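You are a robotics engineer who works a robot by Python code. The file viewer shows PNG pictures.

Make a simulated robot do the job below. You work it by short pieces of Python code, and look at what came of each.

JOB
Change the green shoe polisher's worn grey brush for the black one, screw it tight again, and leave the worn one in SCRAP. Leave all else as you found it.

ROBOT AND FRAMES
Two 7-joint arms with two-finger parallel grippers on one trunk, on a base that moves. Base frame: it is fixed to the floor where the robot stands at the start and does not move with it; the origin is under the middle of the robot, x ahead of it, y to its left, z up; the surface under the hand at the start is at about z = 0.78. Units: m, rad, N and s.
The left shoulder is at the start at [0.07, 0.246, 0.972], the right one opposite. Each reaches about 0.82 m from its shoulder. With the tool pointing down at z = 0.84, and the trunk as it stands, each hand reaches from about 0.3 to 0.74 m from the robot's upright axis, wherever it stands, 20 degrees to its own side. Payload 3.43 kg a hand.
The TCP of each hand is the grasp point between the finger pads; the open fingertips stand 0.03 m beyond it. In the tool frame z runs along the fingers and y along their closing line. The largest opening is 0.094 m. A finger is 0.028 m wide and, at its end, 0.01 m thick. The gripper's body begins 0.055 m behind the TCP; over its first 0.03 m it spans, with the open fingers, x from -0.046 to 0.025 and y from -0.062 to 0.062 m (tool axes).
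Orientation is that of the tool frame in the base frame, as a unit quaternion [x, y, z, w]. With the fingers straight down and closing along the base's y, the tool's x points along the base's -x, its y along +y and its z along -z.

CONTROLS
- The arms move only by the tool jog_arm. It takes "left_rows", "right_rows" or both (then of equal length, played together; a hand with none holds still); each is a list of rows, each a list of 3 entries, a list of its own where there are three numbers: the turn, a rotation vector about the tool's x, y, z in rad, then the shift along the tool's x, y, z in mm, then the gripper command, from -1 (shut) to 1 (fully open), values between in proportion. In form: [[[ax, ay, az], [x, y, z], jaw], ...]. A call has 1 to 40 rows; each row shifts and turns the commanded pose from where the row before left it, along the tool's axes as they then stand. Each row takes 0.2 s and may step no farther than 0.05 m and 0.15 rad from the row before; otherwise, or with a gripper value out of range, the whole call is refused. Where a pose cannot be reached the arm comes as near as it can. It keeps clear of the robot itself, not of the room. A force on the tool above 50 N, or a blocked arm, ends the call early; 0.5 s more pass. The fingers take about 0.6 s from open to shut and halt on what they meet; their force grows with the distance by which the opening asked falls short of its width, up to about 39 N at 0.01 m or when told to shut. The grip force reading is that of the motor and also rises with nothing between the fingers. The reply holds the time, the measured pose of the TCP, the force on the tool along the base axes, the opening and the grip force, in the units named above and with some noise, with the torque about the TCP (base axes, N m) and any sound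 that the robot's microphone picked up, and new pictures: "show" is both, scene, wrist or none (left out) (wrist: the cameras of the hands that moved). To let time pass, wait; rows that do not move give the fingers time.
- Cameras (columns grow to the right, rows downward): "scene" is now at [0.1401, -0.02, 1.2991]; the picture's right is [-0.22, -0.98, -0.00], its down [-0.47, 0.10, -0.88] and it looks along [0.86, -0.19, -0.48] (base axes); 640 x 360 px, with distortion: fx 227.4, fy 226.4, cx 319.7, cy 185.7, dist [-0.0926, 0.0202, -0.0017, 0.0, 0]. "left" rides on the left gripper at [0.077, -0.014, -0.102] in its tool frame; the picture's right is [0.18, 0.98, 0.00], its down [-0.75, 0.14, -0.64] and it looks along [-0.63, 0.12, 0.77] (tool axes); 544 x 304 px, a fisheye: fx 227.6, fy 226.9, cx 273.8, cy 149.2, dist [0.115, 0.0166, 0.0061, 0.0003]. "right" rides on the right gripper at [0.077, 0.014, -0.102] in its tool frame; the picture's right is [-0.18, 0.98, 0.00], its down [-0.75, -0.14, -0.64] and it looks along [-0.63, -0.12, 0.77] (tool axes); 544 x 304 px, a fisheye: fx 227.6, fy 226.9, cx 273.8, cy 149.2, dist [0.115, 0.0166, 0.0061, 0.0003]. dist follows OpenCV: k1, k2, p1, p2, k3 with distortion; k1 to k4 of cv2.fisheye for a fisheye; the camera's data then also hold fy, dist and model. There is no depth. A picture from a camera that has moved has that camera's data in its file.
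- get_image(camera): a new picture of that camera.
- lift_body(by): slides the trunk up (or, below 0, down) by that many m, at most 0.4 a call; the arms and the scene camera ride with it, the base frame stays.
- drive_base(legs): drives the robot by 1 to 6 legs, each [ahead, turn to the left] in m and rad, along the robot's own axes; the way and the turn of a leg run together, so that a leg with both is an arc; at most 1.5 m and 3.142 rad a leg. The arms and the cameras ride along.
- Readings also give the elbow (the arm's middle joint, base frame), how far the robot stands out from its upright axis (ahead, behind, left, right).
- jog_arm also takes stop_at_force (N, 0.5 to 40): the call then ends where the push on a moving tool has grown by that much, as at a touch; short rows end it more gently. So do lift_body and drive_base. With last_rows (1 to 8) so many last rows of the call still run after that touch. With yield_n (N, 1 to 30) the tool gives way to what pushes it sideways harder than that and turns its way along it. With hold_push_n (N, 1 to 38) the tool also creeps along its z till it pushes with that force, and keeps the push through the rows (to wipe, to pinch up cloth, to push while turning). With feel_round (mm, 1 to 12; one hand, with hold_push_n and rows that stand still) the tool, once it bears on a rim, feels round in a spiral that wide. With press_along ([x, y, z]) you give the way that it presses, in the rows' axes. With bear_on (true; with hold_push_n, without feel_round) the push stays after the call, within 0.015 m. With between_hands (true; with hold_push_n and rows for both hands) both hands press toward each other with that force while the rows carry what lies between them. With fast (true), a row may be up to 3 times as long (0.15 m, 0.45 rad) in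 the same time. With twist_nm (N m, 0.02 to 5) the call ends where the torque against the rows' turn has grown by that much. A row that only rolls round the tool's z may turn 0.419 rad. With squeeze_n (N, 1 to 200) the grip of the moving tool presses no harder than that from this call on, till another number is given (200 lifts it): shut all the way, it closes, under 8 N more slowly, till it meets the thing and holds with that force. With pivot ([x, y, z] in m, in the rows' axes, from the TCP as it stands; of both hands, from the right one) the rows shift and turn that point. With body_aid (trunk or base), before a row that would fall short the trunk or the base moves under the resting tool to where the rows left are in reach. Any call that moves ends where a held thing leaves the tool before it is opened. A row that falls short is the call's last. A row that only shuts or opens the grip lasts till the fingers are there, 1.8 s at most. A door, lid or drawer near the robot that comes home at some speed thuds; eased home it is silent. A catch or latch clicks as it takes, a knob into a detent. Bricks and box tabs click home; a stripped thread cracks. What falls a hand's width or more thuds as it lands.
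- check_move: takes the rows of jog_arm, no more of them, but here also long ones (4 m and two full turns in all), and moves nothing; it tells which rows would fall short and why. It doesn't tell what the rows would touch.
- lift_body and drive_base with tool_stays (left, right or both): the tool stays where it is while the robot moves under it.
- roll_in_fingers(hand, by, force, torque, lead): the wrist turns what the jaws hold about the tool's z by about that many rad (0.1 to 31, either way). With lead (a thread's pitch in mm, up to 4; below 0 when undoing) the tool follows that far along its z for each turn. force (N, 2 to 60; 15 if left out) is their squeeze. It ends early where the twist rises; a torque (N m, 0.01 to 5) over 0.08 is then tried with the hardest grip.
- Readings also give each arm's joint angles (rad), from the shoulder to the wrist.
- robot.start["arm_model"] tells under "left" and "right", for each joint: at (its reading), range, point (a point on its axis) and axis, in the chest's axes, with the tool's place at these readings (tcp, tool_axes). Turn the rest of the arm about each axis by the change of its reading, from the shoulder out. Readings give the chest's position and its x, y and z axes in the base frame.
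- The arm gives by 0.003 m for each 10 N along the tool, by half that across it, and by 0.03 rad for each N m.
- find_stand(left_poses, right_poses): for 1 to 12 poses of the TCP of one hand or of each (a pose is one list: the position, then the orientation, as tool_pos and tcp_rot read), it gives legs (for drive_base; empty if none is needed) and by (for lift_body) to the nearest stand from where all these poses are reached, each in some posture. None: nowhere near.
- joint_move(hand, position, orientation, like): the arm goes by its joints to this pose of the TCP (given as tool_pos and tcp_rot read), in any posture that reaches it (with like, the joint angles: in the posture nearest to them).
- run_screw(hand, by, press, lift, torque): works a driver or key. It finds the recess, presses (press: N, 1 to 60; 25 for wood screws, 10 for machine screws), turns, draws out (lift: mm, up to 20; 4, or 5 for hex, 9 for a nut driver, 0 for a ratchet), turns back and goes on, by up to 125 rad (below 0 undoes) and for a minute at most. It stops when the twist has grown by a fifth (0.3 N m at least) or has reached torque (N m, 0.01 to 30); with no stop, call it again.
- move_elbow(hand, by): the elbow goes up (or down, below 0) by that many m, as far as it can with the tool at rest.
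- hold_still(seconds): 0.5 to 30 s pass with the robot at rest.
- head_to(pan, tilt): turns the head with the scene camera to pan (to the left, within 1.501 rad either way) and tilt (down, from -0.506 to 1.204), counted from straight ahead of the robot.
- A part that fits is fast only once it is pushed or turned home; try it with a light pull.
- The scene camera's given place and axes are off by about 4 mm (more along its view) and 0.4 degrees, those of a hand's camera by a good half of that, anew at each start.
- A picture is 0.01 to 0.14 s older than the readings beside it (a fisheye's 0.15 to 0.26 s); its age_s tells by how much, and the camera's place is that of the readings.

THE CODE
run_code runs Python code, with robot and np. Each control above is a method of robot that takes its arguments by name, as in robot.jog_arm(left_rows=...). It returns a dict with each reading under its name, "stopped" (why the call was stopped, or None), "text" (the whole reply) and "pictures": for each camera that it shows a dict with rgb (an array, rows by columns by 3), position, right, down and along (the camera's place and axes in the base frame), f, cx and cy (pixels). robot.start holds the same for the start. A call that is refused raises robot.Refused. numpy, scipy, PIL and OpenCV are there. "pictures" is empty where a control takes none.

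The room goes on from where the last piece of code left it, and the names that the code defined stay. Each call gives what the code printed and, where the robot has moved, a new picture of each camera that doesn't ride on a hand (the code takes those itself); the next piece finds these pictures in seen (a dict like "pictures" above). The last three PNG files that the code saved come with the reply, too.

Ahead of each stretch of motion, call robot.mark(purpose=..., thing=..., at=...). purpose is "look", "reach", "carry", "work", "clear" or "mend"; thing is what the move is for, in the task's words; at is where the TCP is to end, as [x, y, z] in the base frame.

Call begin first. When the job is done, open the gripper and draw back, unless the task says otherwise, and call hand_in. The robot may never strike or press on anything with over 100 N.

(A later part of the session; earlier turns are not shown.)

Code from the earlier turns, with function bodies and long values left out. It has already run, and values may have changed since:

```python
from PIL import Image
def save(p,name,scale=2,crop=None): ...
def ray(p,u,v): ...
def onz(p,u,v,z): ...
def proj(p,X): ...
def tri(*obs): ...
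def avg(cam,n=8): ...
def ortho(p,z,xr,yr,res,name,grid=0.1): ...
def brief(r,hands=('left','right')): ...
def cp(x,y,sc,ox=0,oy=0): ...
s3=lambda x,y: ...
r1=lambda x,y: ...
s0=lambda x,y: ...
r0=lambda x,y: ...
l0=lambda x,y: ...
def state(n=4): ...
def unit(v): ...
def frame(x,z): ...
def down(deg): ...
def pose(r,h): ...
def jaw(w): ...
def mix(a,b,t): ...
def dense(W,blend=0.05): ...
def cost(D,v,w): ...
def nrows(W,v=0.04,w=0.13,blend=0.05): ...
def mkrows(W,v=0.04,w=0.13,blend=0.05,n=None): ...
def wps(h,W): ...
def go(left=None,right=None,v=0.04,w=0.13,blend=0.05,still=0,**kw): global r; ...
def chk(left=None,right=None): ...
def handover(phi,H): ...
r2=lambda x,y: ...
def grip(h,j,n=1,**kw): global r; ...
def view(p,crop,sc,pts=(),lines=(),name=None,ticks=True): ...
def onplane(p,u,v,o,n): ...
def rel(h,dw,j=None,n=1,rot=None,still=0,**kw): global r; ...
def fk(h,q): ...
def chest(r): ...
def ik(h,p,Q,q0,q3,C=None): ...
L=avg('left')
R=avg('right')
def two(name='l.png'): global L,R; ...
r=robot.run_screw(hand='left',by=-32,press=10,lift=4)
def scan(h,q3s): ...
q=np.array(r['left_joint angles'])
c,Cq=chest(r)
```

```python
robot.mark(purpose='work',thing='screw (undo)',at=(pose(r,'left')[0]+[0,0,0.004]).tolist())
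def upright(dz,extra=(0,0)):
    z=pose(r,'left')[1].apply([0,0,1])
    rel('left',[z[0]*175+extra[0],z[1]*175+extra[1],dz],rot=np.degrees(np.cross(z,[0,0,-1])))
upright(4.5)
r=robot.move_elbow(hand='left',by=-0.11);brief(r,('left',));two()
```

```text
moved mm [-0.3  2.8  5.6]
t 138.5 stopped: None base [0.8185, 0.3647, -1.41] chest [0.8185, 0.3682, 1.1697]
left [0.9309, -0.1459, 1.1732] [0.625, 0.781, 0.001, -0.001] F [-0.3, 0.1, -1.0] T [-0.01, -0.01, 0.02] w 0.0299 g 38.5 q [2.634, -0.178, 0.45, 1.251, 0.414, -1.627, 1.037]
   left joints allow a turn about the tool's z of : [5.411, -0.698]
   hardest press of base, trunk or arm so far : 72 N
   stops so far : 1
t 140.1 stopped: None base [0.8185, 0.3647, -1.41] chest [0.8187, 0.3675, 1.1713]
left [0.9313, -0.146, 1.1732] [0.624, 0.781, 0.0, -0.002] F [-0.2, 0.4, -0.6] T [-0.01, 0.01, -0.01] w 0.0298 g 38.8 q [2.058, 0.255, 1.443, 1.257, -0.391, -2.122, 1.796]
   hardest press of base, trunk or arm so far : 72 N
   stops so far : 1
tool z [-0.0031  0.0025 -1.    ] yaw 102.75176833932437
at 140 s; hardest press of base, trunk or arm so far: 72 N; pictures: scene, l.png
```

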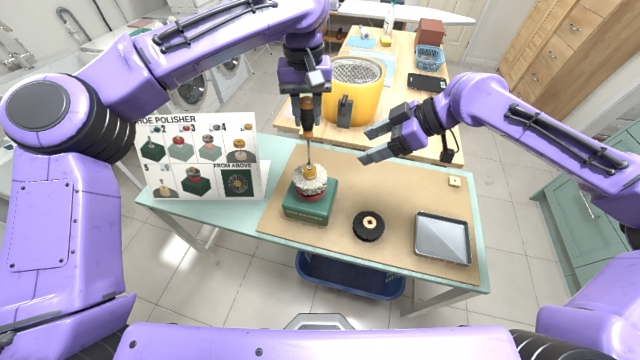

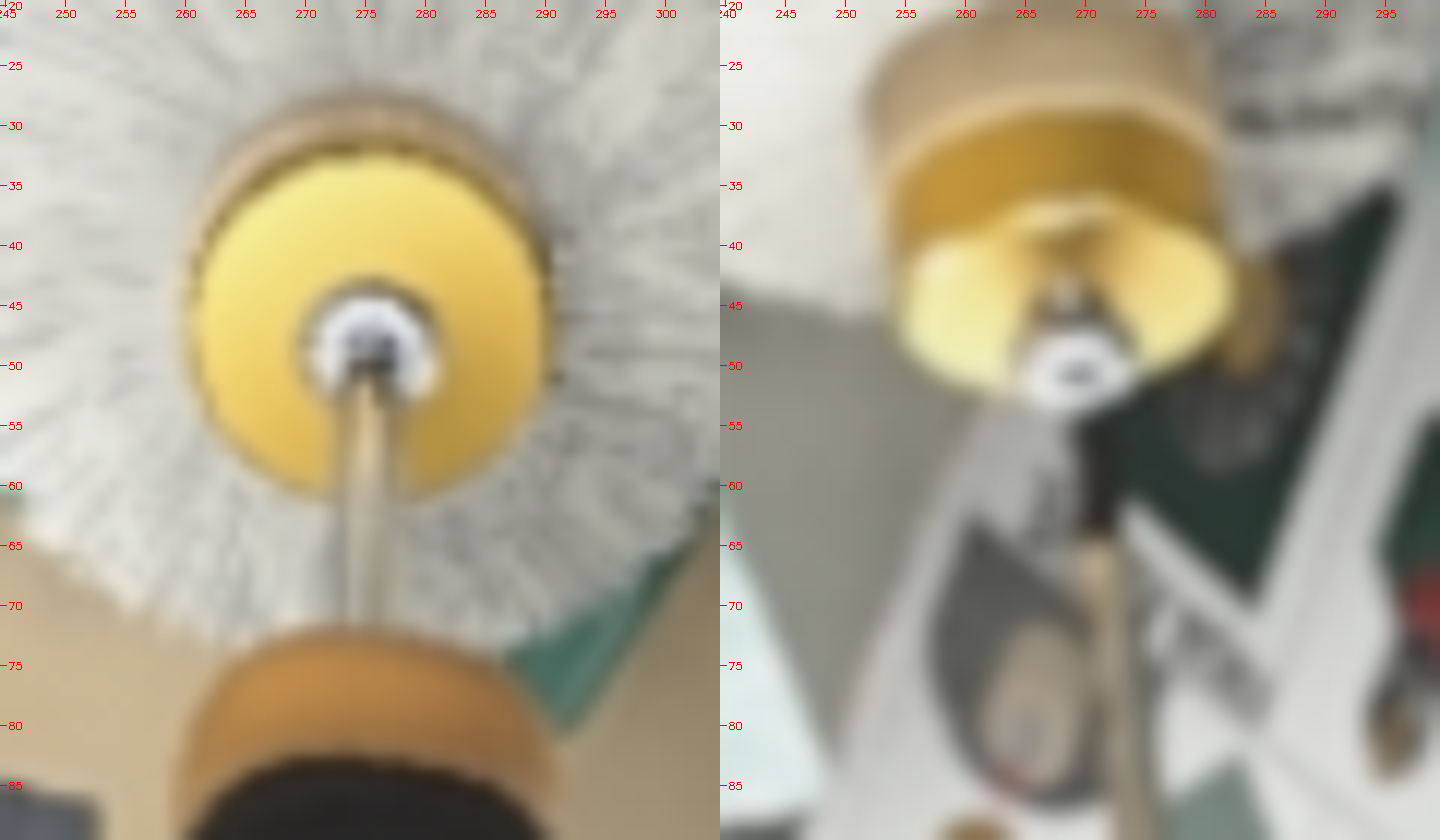

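```python
R11=R
r=robot.run_screw(hand='left',by=-14,press=10,lift=4);brief(r);two()
```

```text
t 195.2 stopped: it comes no further out base [0.8185, 0.3647, -1.41] chest [0.8175, 0.3673, 1.1709]
left [0.9312, -0.1461, 1.1684] [0.83, 0.557, 0.0, -0.007] F [0.3, 0.7, -1.2] T [0.02, 0.0, 0.02] w 0.0298 g 38.4 q [2.597, -0.119, 0.518, 1.258, 0.326, -1.627, 0.476]
right [0.7783, -0.122, 1.1289] [0.054, 0.921, -0.025, 0.385] F [-1.1, 0.0, -0.4] T [-0.01, 0.0, -0.05] w 0.0706 g 0.0 q [1.819, 1.124, 1.571, 2.037, -0.756, -1.154, -0.117]
   hardest press of base, trunk or arm so far : 72 N
   stops so far : 1
   turned : -7.383
tool z [-0.0078  0.0116 -0.9999] yaw 67.72728598724339
at 195 s; hardest press of base, trunk or arm so far: 72 N; pictures: scene, l.png
```

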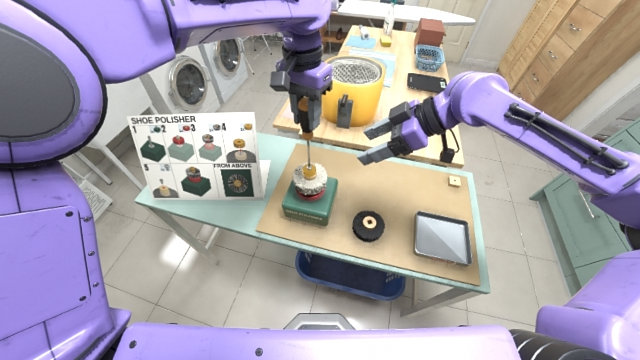

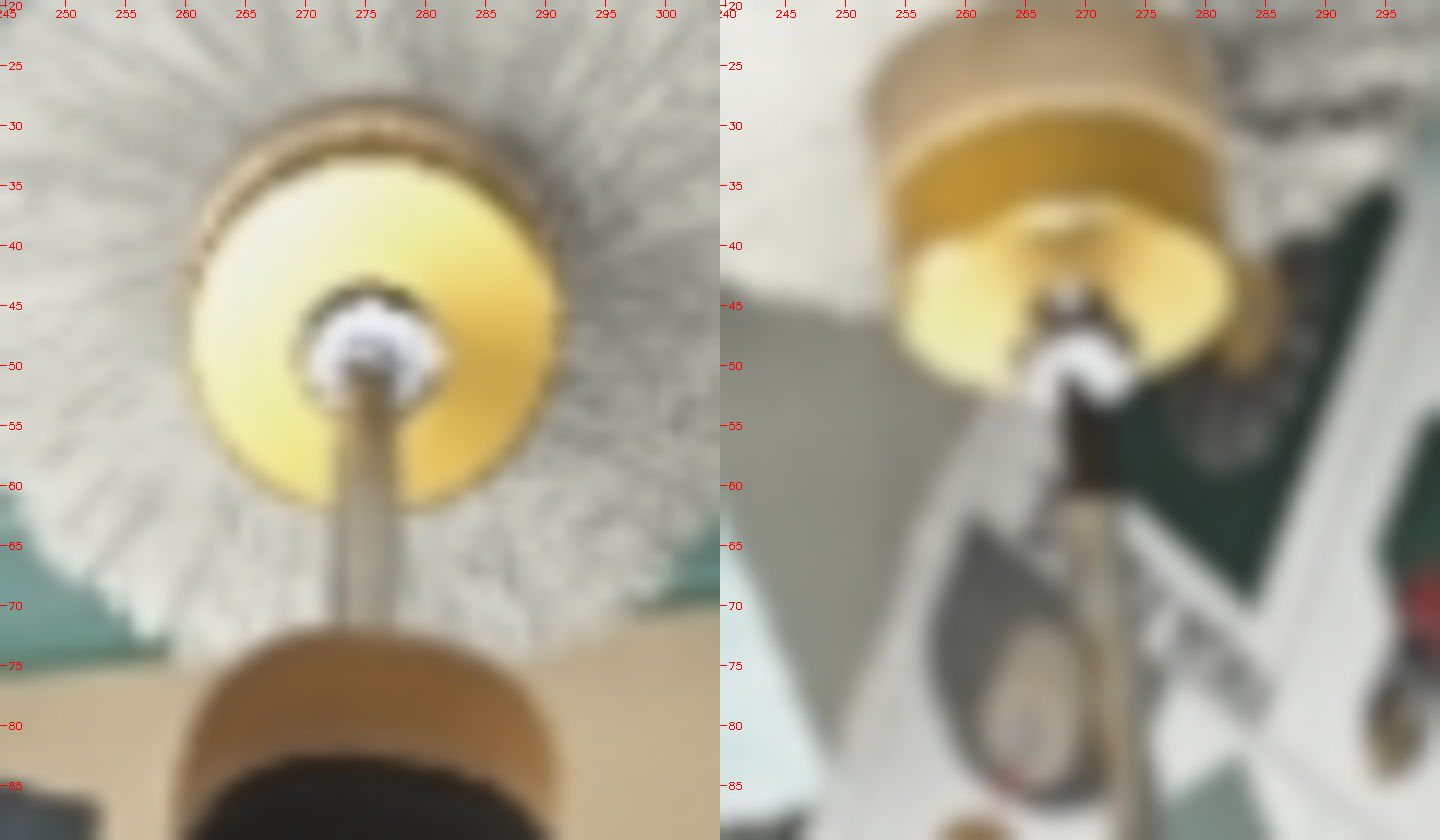

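```python
R12=R;L12=L;r12=r
P=np.array([0.9322,-0.1462,0.0])
PARK=np.array([1.15,-0.01,1.21])
robot.mark(purpose='clear',thing='screwdriver, off the screw',at=PARK.tolist())
pL,qL=pose(r,'left')
go(left=[(pL+[0.003,0.003,0.04],),(PARK,down(68))],blend=0.02)
robot.mark(purpose='reach',thing='yellow cap with its screw',at=[0.9322,-0.1462,0.999])
go(right=[(P+[-0.005,0,1.10],down(174),jaw(0.062)),(P+[0,0,1.035],)],v=0.03,blend=0.04,still=1)
R=R13=avg('right');L=L13=avg('left');S=S13=avg('scene');r13=r
def circ(c,z,rad): t=np.linspace(0,2*np.pi,60);return np.stack([c[0]+rad*np.cos(t),c[1]+rad*np.sin(t),np.full(60,z)],1)
Cs=[circ(P,0.977,0.02),circ(P,0.963,0.021),circ(P,0.948,0.021)]
a=view(R,(190,20,350,180),6,lines=Cs);b=view(R12,(240,10,300,90),12,lines=Cs);Image.fromarray(np.hstack([a,b])).save('r.png')
save(L,'l.png',2.5)
```

```text
left err mm [ 0.3 -0.1 -1.3] deg [ 0.0641 -0.095   0.2381] rows 10
t 197.8 stopped: None base [0.8185, 0.3647, -1.41] chest [0.8179, 0.3672, 1.1708]
left [1.1503, -0.0101, 1.2087] [0.828, 0.561, 0.001, 0.0] F [-0.2, 0.2, -1.1] T [0.01, 0.0, -0.04] w 0.0298 g 37.9 q [2.957, 0.754, 0.539, 1.852, -0.134, -1.887, 0.641]
   left joints allow a turn about the tool's z of : [4.538, -2.269]
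   hardest press of base, trunk or arm so far : 72 N
   stops so far : 1
right err mm [ 0.6  1.  -1.4] deg [ 0.006   0.1145 -0.4233] rows 10
t 200.4 stopped: None base [0.8185, 0.3647, -1.41] chest [0.8176, 0.3673, 1.171]
right [0.9328, -0.1452, 1.0336] [0.056, 0.998, 0.0, -0.001] F [0.2, 0.2, -0.1] T [-0.01, 0.04, -0.01] w 0.0633 g 0.1 q [1.915, 0.117, 1.269, 1.288, -0.641, -1.719, 0.318]
   right joints allow a turn about the tool's z of : [3.142, -4.014]
   hardest press of base, trunk or arm so far : 72 N
   stops so far : 1
at 200 s; hardest press of base, trunk or arm so far: 72 N; pictures: scene, r.png, l.png
```

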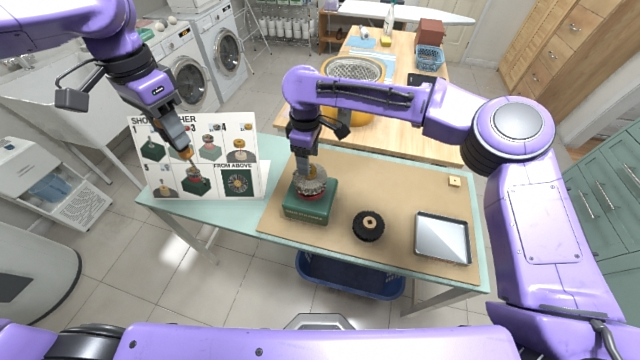

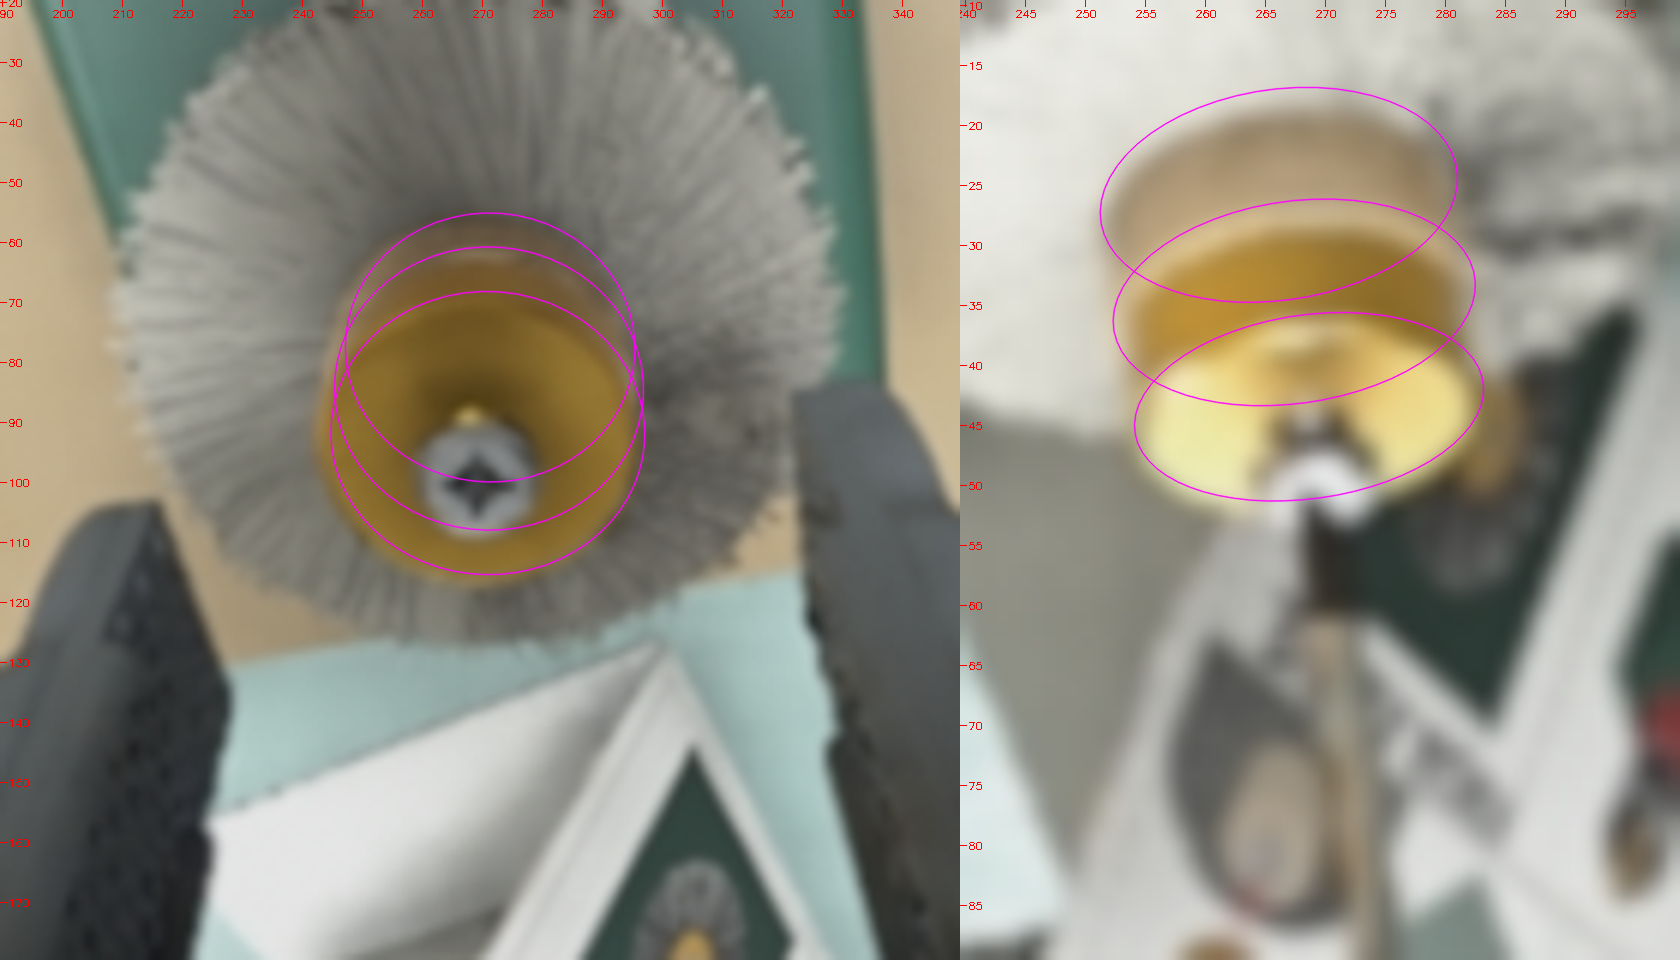

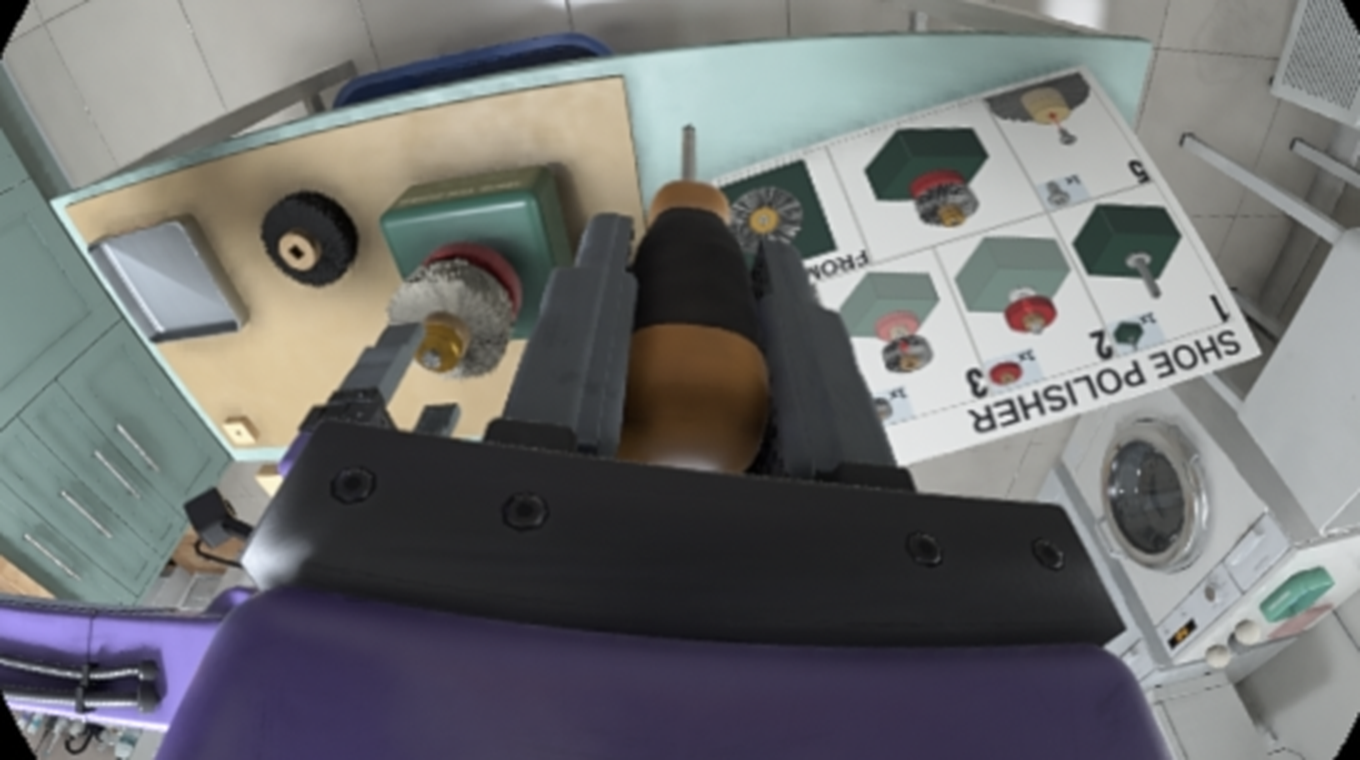

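```python
P=np.array([0.9328,-0.1465,0.0])
go(right=[(P+[0,0,0.9995],None,jaw(0.052))],v=0.012,still=1)
R=R14=avg('right');L=L14=avg('left');S=avg('scene');r14=r
Cs=[circ(P,0.979,0.02),circ(P,0.966,0.021),circ(P,0.950,0.021)]
def three(name='r.png',rc=(190,30,350,190),lines=()):
    a=view(R,rc,6,lines=lines);b=view(L,(140,100,220,180),6);c=view(S,(270,130,350,210),6)
    Image.fromarray(np.hstack([a,np.vstack([b,c])])).save(name)
three(lines=Cs)
```

```text
right err mm [-1.4  0.7  2.3] deg [ 0.115  -0.0065  0.5782] rows 5
t 201.9 stopped: None base [0.8185, 0.3647, -1.41] chest [0.8178, 0.3673, 1.171]
right [0.9314, -0.1458, 1.0018] [0.051, 0.999, 0.001, -0.001] F [-0.1, -0.1, -0.2] T [0.03, 0.0, 0.02] w 0.0523 g 0.0 q [1.869, 0.115, 1.234, 1.299, -0.702, -1.646, 0.284]
   right joints allow a turn about the tool's z of : [3.316, -3.84]
   hardest press of base, trunk or arm so far : 72 N
   stops so far : 1
at 202 s; hardest press of base, trunk or arm so far: 72 N; pictures: scene, r.png
```

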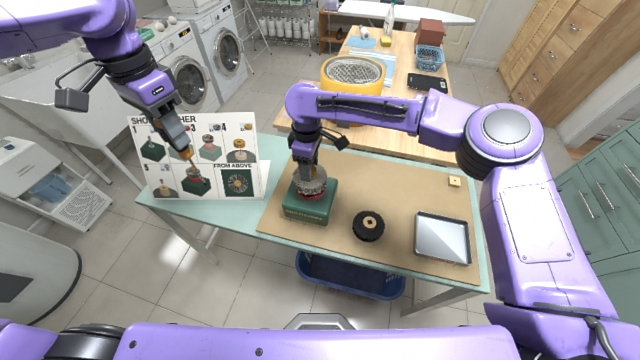

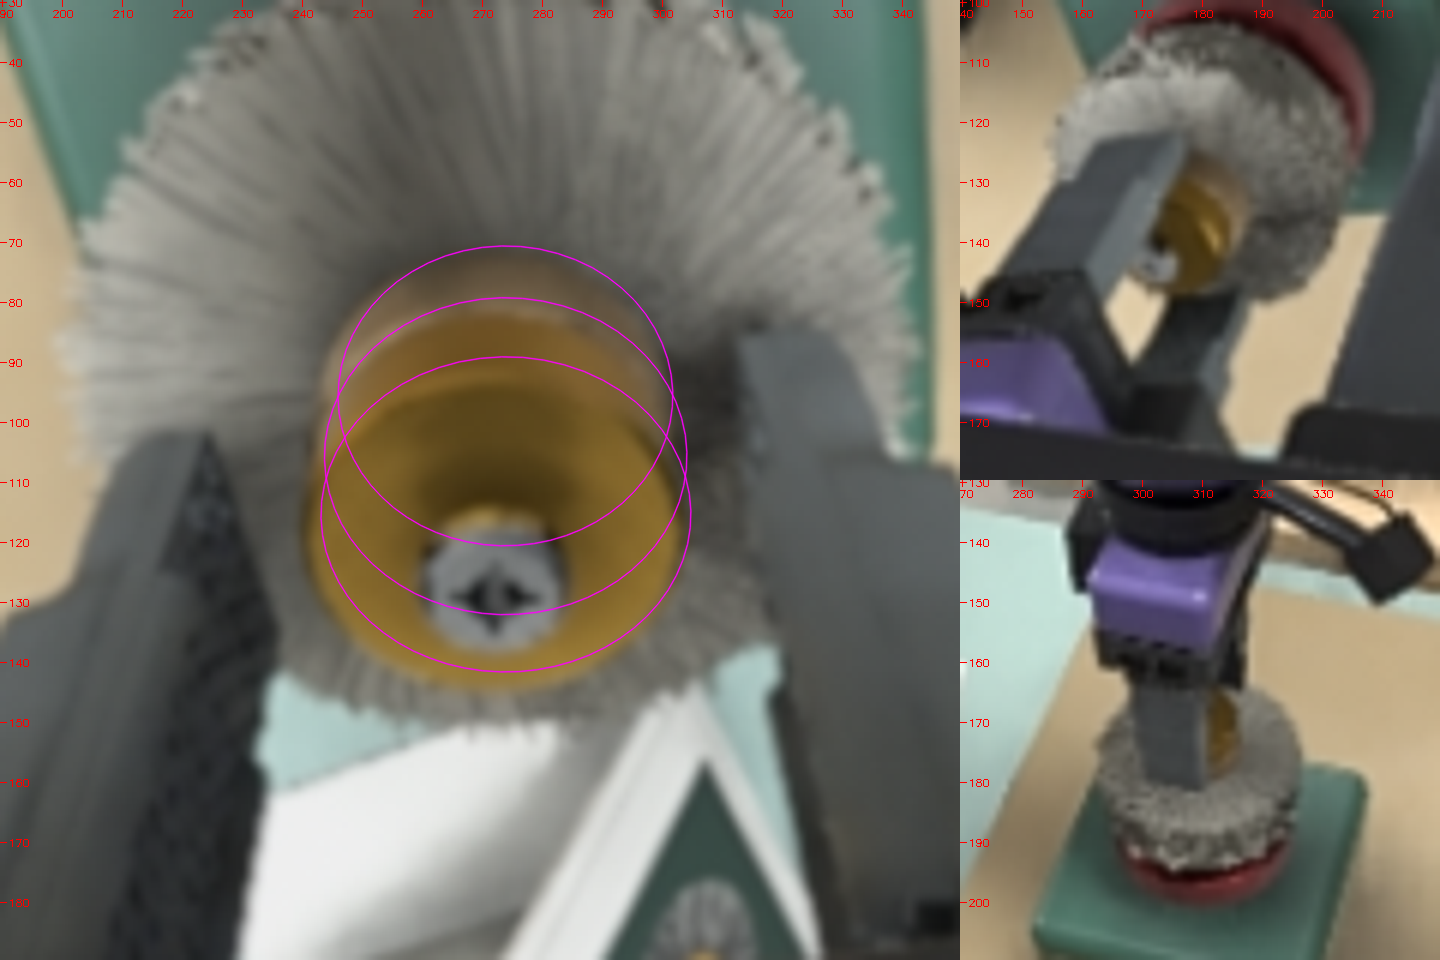

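```python
rel('right',[1.0,-0.3,-1.2],j=-1,still=5,squeeze_n=15)
CapPose=pose(r,'right');r15=r
R=R15=avg('right')
robot.mark(purpose='carry',thing='yellow cap with its screw',at=[0.76,-0.27,0.827])
rel('right',[0,0,25],n=6,stop_at_force=5,still=2)
R=R16=avg('right');L=L16=avg('left');S=S16=avg('scene');r16=r
three()
```

```text
moved mm [ 2.9 -1.1 -0.9]
t 203.2 stopped: None base [0.8185, 0.3647, -1.41] chest [0.8178, 0.3673, 1.1711]
right [0.9343, -0.1469, 1.0009] [0.051, 0.999, 0.002, -0.001] F [-0.3, -1.0, 0.5] T [0.0, -0.01, -0.02] w 0.0376 g 15.9 q [1.866, 0.106, 1.232, 1.288, -0.7, -1.646, 0.281]
   left_mean force : [-0.06, -0.17, -0.94]
   right_mean force : [0.0, 0.09, 0.14]
   right joints allow a turn about the tool's z of : [3.316, -3.84]
   hardest press of base, trunk or arm so far : 72 N
   stops so far : 1
moved mm [ 0.5 -1.2 23.8]
t 205.0 stopped: None base [0.8185, 0.3647, -1.41] chest [0.8179, 0.3671, 1.1714]
right [0.9348, -0.1481, 1.0247] [0.051, 0.999, 0.002, -0.002] F [0.2, -0.7, -1.3] T [-0.01, 0.01, -0.03] w 0.0376 g 15.7 q [1.897, 0.112, 1.26, 1.279, -0.656, -1.703, 0.298]
   left_mean force : [0.24, 0.17, -1.02]
   right_mean force : [-0.09, 0.0, -0.83]
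   right joints allow a turn about the tool's z of : [3.316, -3.84]
   hardest press of base, trunk or arm so far : 72 N
   stops so far : 1
at 205 s; hardest press of base, trunk or arm so far: 72 N; pictures: scene, r.png
```

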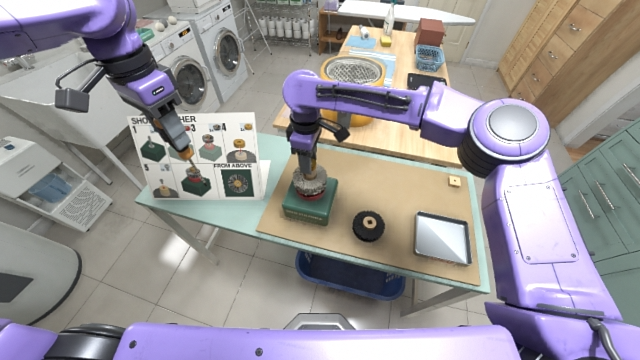

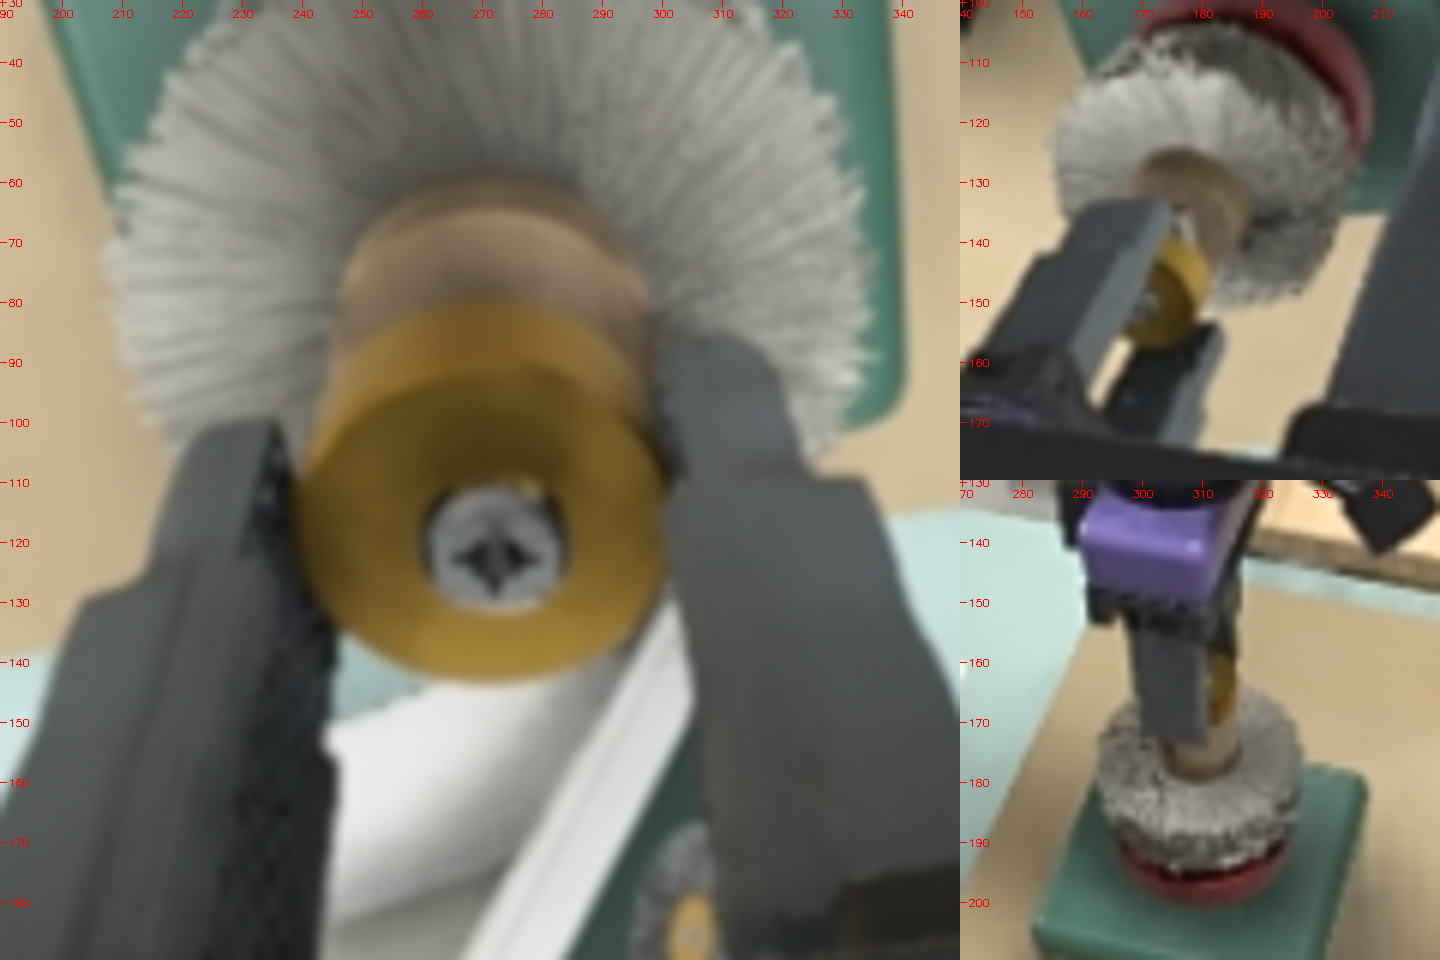

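```python
CAP=np.array([0.765,-0.225,0.0])
go(right=[(CAP+[0,0,1.03],down(174)),(CAP+[0,0,0.843],)],v=0.035,blend=0.07)
rel('right',[0,0,-22],n=11,stop_at_force=2.5)
R=R17=avg('right');save(R,'r.png',2.5)
```

```text
right err mm [-0.2  1.4  1.1] deg [-0.3555 -0.211  -0.3088] rows 12
t 207.8 stopped: None base [0.8185, 0.3647, -1.41] chest [0.8176, 0.3671, 1.1708]
right [0.7648, -0.2236, 0.8441] [0.055, 0.998, -0.003, 0.002] F [-0.3, -0.3, -1.2] T [-0.05, -0.02, 0.01] w 0.0376 g 15.2 q [1.573, 0.476, 1.162, 1.314, -1.072, -1.381, -0.089]
   right joints allow a turn about the tool's z of : [4.014, -2.967]
   hardest press of base, trunk or arm so far : 72 N
   stops so far : 1
moved mm [  0.6  -0.1 -20.7]
t 210.9 stopped: stopped in row 11 (right hand): the force on the tool changed by as much as was asked; the commanded pose now lies on the row's line, as far along as the tool got base [0.8185, 0.3647, -1.41] chest [0.8177, 0.3671, 1.1708]
right [0.7654, -0.2237, 0.8234] [0.055, 0.998, -0.003, 0.002] F [-0.7, -0.3, -2.2] T [-0.02, -0.02, 0.03] w 0.0376 g 16.1 q [1.539, 0.457, 1.145, 1.281, -1.093, -1.339, -0.113]
   right joints allow a turn about the tool's z of : [4.014, -2.967]
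   hardest press of base, trunk or arm so far : 72 N
   stops so far : 1
   stopped in row 11 (right hand) : the force on the tool changed by as much as was asked; the commanded pose now lies on the row's line, as far along as the tool got
at 211 s; hardest press of base, trunk or arm so far: 72 N; pictures: scene, r.png
```

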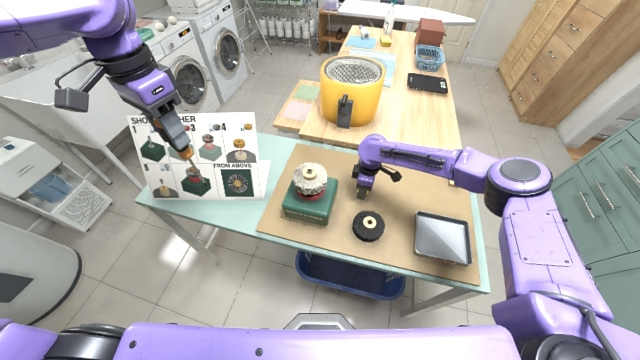

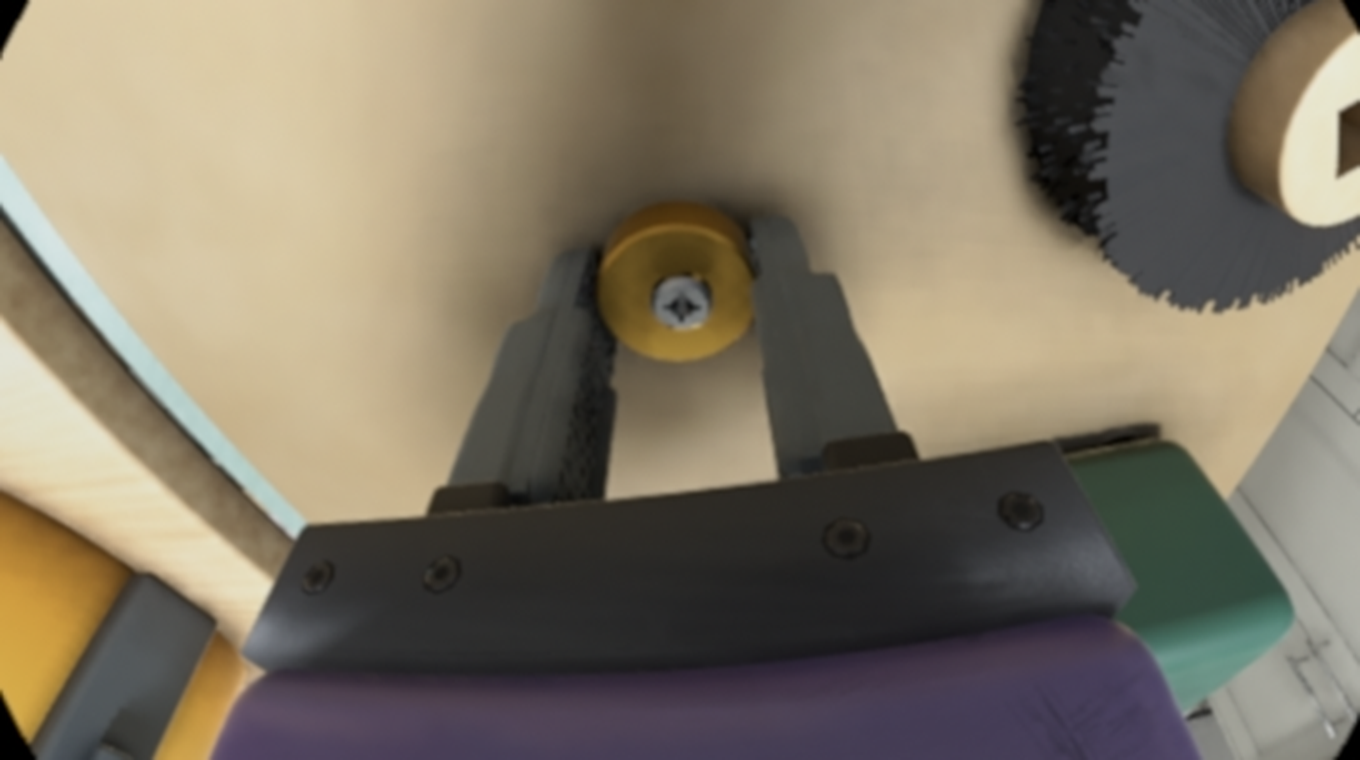

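```python
L=L17=avg('left');S=S17=avg('scene');r17=r
Image.fromarray(np.hstack([view(p,(225,65,315,155),6) for p in(R15,R16,R17)])).save('r.png')
Image.fromarray(np.hstack([view(L,(150,105,205,160),12),view(S,(290,150,335,205),12),view(S,(340,155,385,210),12)])).save('l.png')
```

```text
at 211 s; hardest press of base, trunk or arm so far: 72 N; pictures: r.png, l.png
```

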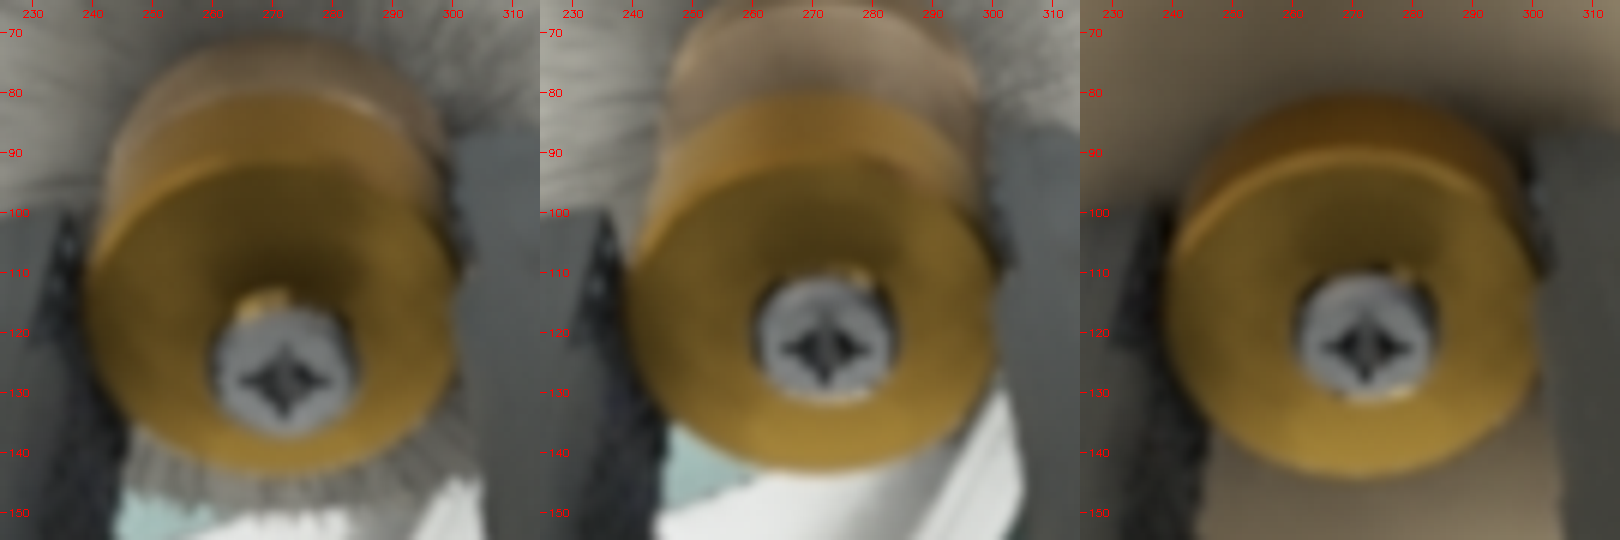

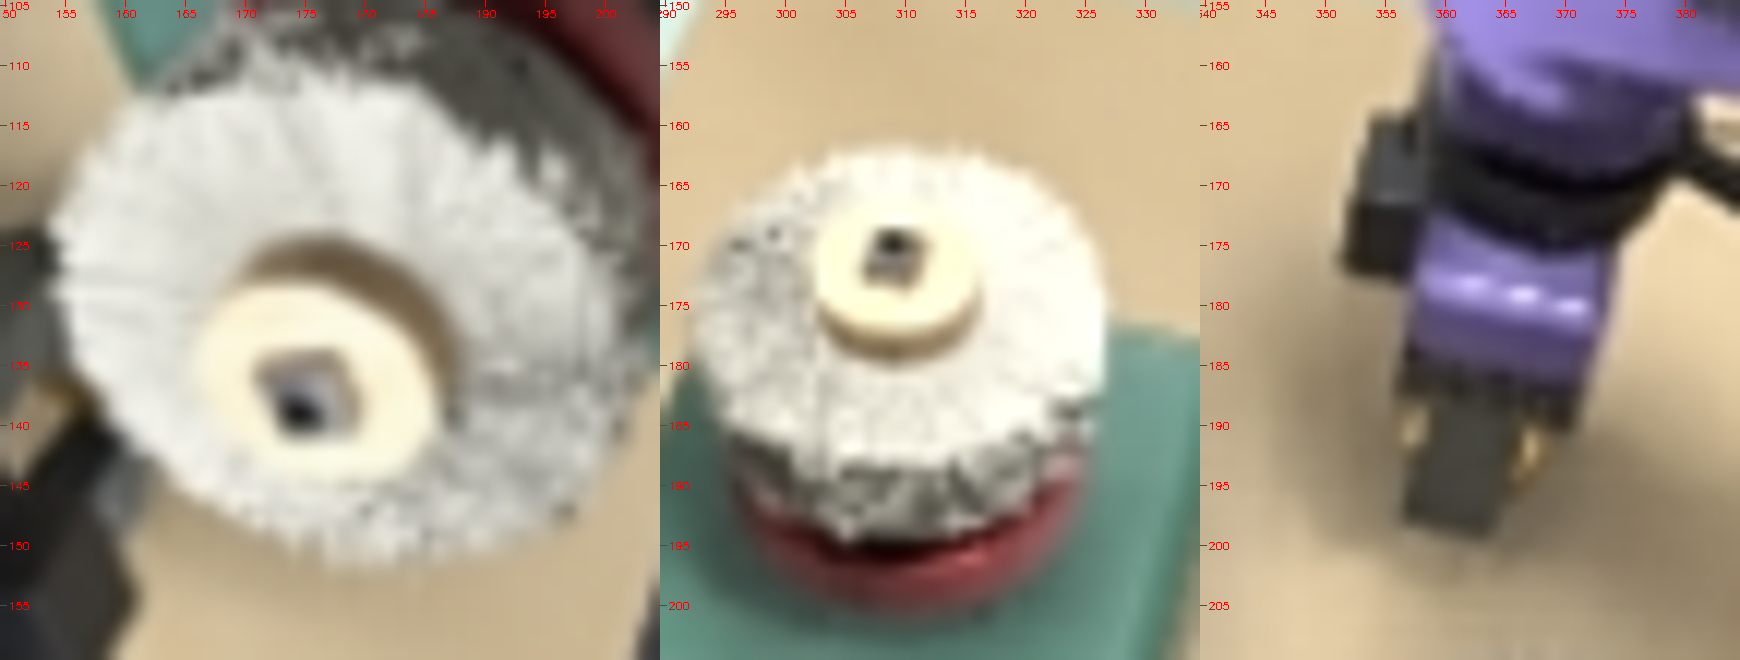

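```python
CapRest=pose(r,'right')
robot.mark(purpose='clear',thing='yellow cap with its screw',at=(CapRest[0]+[0,0,0.05]).tolist())
grip('right',jaw(0.06),1)
R18=avg('right')
robot.mark(purpose='reach',thing='worn grey brush',at=[0.934,-0.147,0.987])
P=np.array([0.934,-0.147,0])
go(right=[(CapRest[0]*[1,1,0]+[0,0,1.05],down(174)),(P+[0,0,1.035],)],v=0.04,blend=0.07,still=1)
R=R19=avg('right');r19=r;S=S19=avg('scene')
a=ortho(R,0.966,(0.905,0.965),(-0.177,-0.117),0.00008,None,0.01);b=ortho(R,0.972,(0.905,0.965),(-0.177,-0.117),0.00008,None,0)
Image.fromarray(np.hstack([a,b])).save('a.png')
Image.fromarray(np.hstack([view(R18,(225,65,315,155),6),view(S,(335,160,395,220),9)])).save('r.png')
```

```text
t 211.4 stopped: None base [0.8185, 0.3647, -1.41] chest [0.8178, 0.3673, 1.1708]
right [0.7656, -0.2239, 0.8233] [0.055, 0.998, -0.003, 0.002] F [0.1, -0.9, 0.4] T [-0.01, 0.01, 0.02] w 0.0597 g 0.0 q [1.539, 0.456, 1.145, 1.278, -1.091, -1.339, -0.115]
   left_mean force : [0.06, -0.07, -0.66]
   right_mean force : [0.16, -0.05, -0.35]
   right joints allow a turn about the tool's z of : [4.014, -2.967]
   hardest press of base, trunk or arm so far : 72 N
   stops so far : 1
right err mm [-0.4 -0.6  0.3] deg [0.1264 0.2228 0.0407] rows 12
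t 214.3 stopped: None base [0.8185, 0.3647, -1.41] chest [0.8179, 0.3672, 1.1714]
right [0.9336, -0.1476, 1.0353] [0.052, 0.999, 0.001, -0.002] F [-0.3, 0.3, 0.5] T [0.01, 0.0, -0.04] w 0.0597 g 0.1 q [1.922, 0.105, 1.253, 1.267, -0.625, -1.719, 0.297]
   right joints allow a turn about the tool's z of : [3.316, -4.014]
   hardest press of base, trunk or arm so far : 72 N
   stops so far : 1
at 214 s; hardest press of base, trunk or arm so far: 72 N; pictures: scene, a.png, r.png
```

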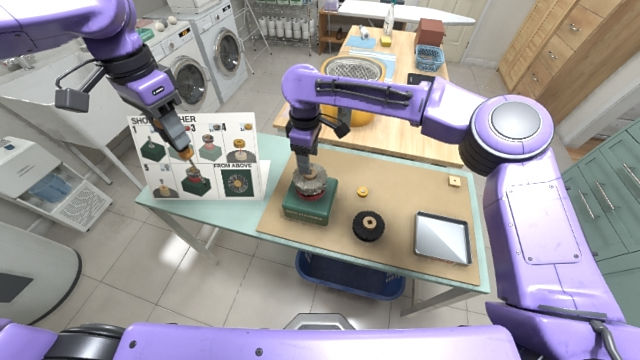

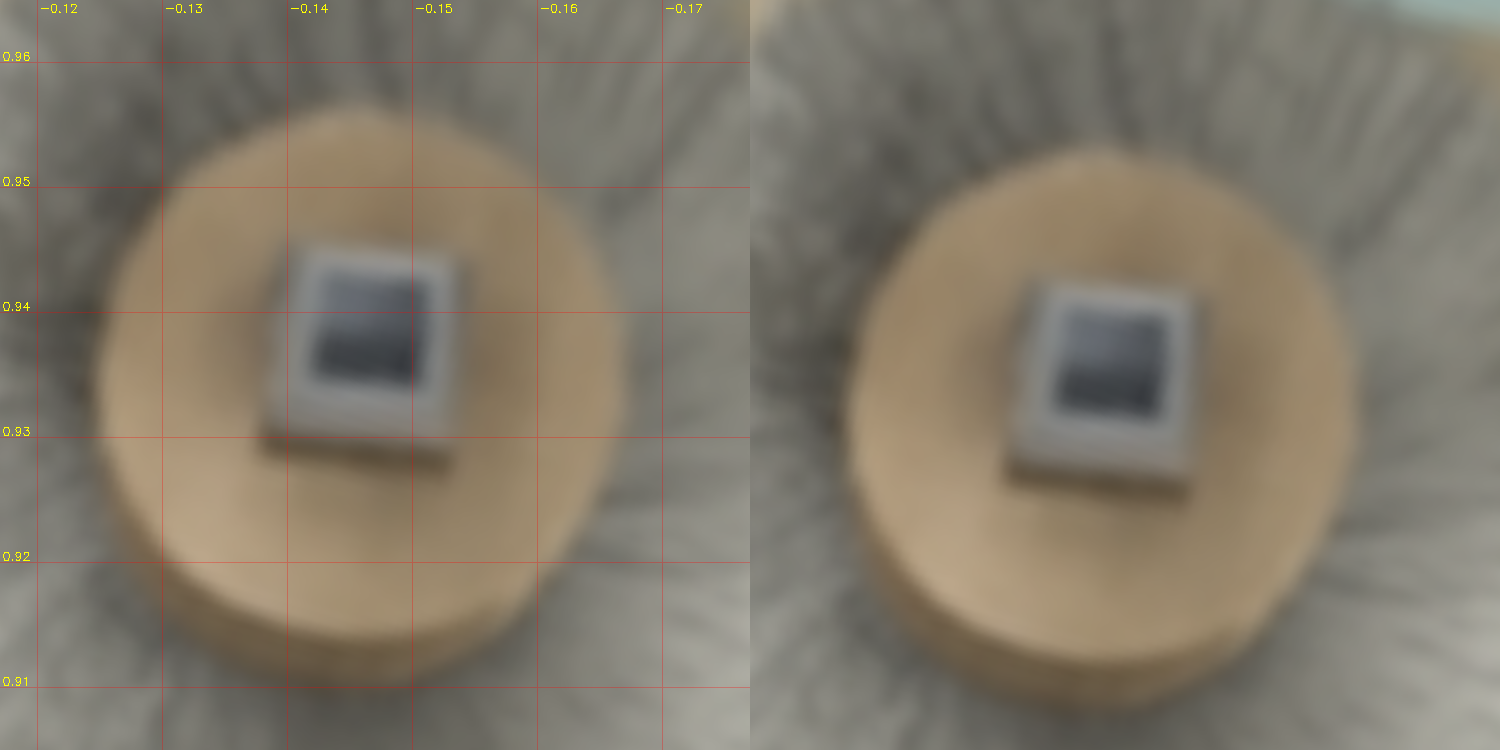

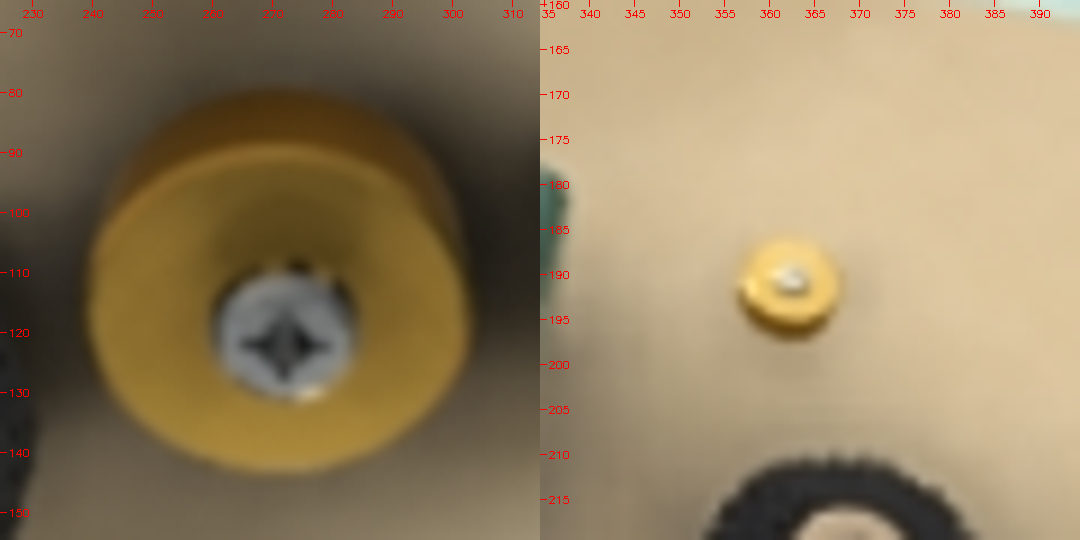

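```python
go(right=[(P+[0,0,0.9875],None,jaw(0.054))],v=0.014,still=1)
R20=avg('right');r20=r
grip('right',-1,4,squeeze_n=25)
R=R21=avg('right');r21=r;L=avg('left');S=avg('scene');HubPose=pose(r,'right')
three()
```

```text
right err mm [-0.3  0.  -0.9] deg [ 0.2112 -0.3552  0.1136] rows 6
t 215.8 stopped: None base [0.8185, 0.3647, -1.41] chest [0.8178, 0.3672, 1.1714]
right [0.9337, -0.147, 0.9866] [0.051, 0.999, 0.003, 0.001] F [0.6, 0.0, 0.8] T [0.01, -0.02, -0.01] w 0.0551 g 0.1 q [1.857, 0.106, 1.203, 1.297, -0.717, -1.597, 0.26]
   right joints allow a turn about the tool's z of : [3.316, -3.665]
   hardest press of base, trunk or arm so far : 72 N
   stops so far : 1
t 217.3 stopped: None base [0.8185, 0.3647, -1.41] chest [0.8185, 0.3671, 1.1707]
right [0.9331, -0.146, 0.9863] [0.051, 0.999, 0.0, 0.003] F [2.2, 1.1, 0.1] T [0.07, -0.03, 0.06] w 0.0388 g 22.6 q [1.859, 0.11, 1.201, 1.306, -0.723, -1.59, 0.262]
   left_mean force : [-0.02, 0.21, -0.75]
   right_mean force : [0.36, 0.52, 0.1]
   right joints allow a turn about the tool's z of : [3.316, -3.665]
   hardest press of base, trunk or arm so far : 72 N
   stops so far : 1
at 217 s; hardest press of base, trunk or arm so far: 72 N; pictures: scene, r.png
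```

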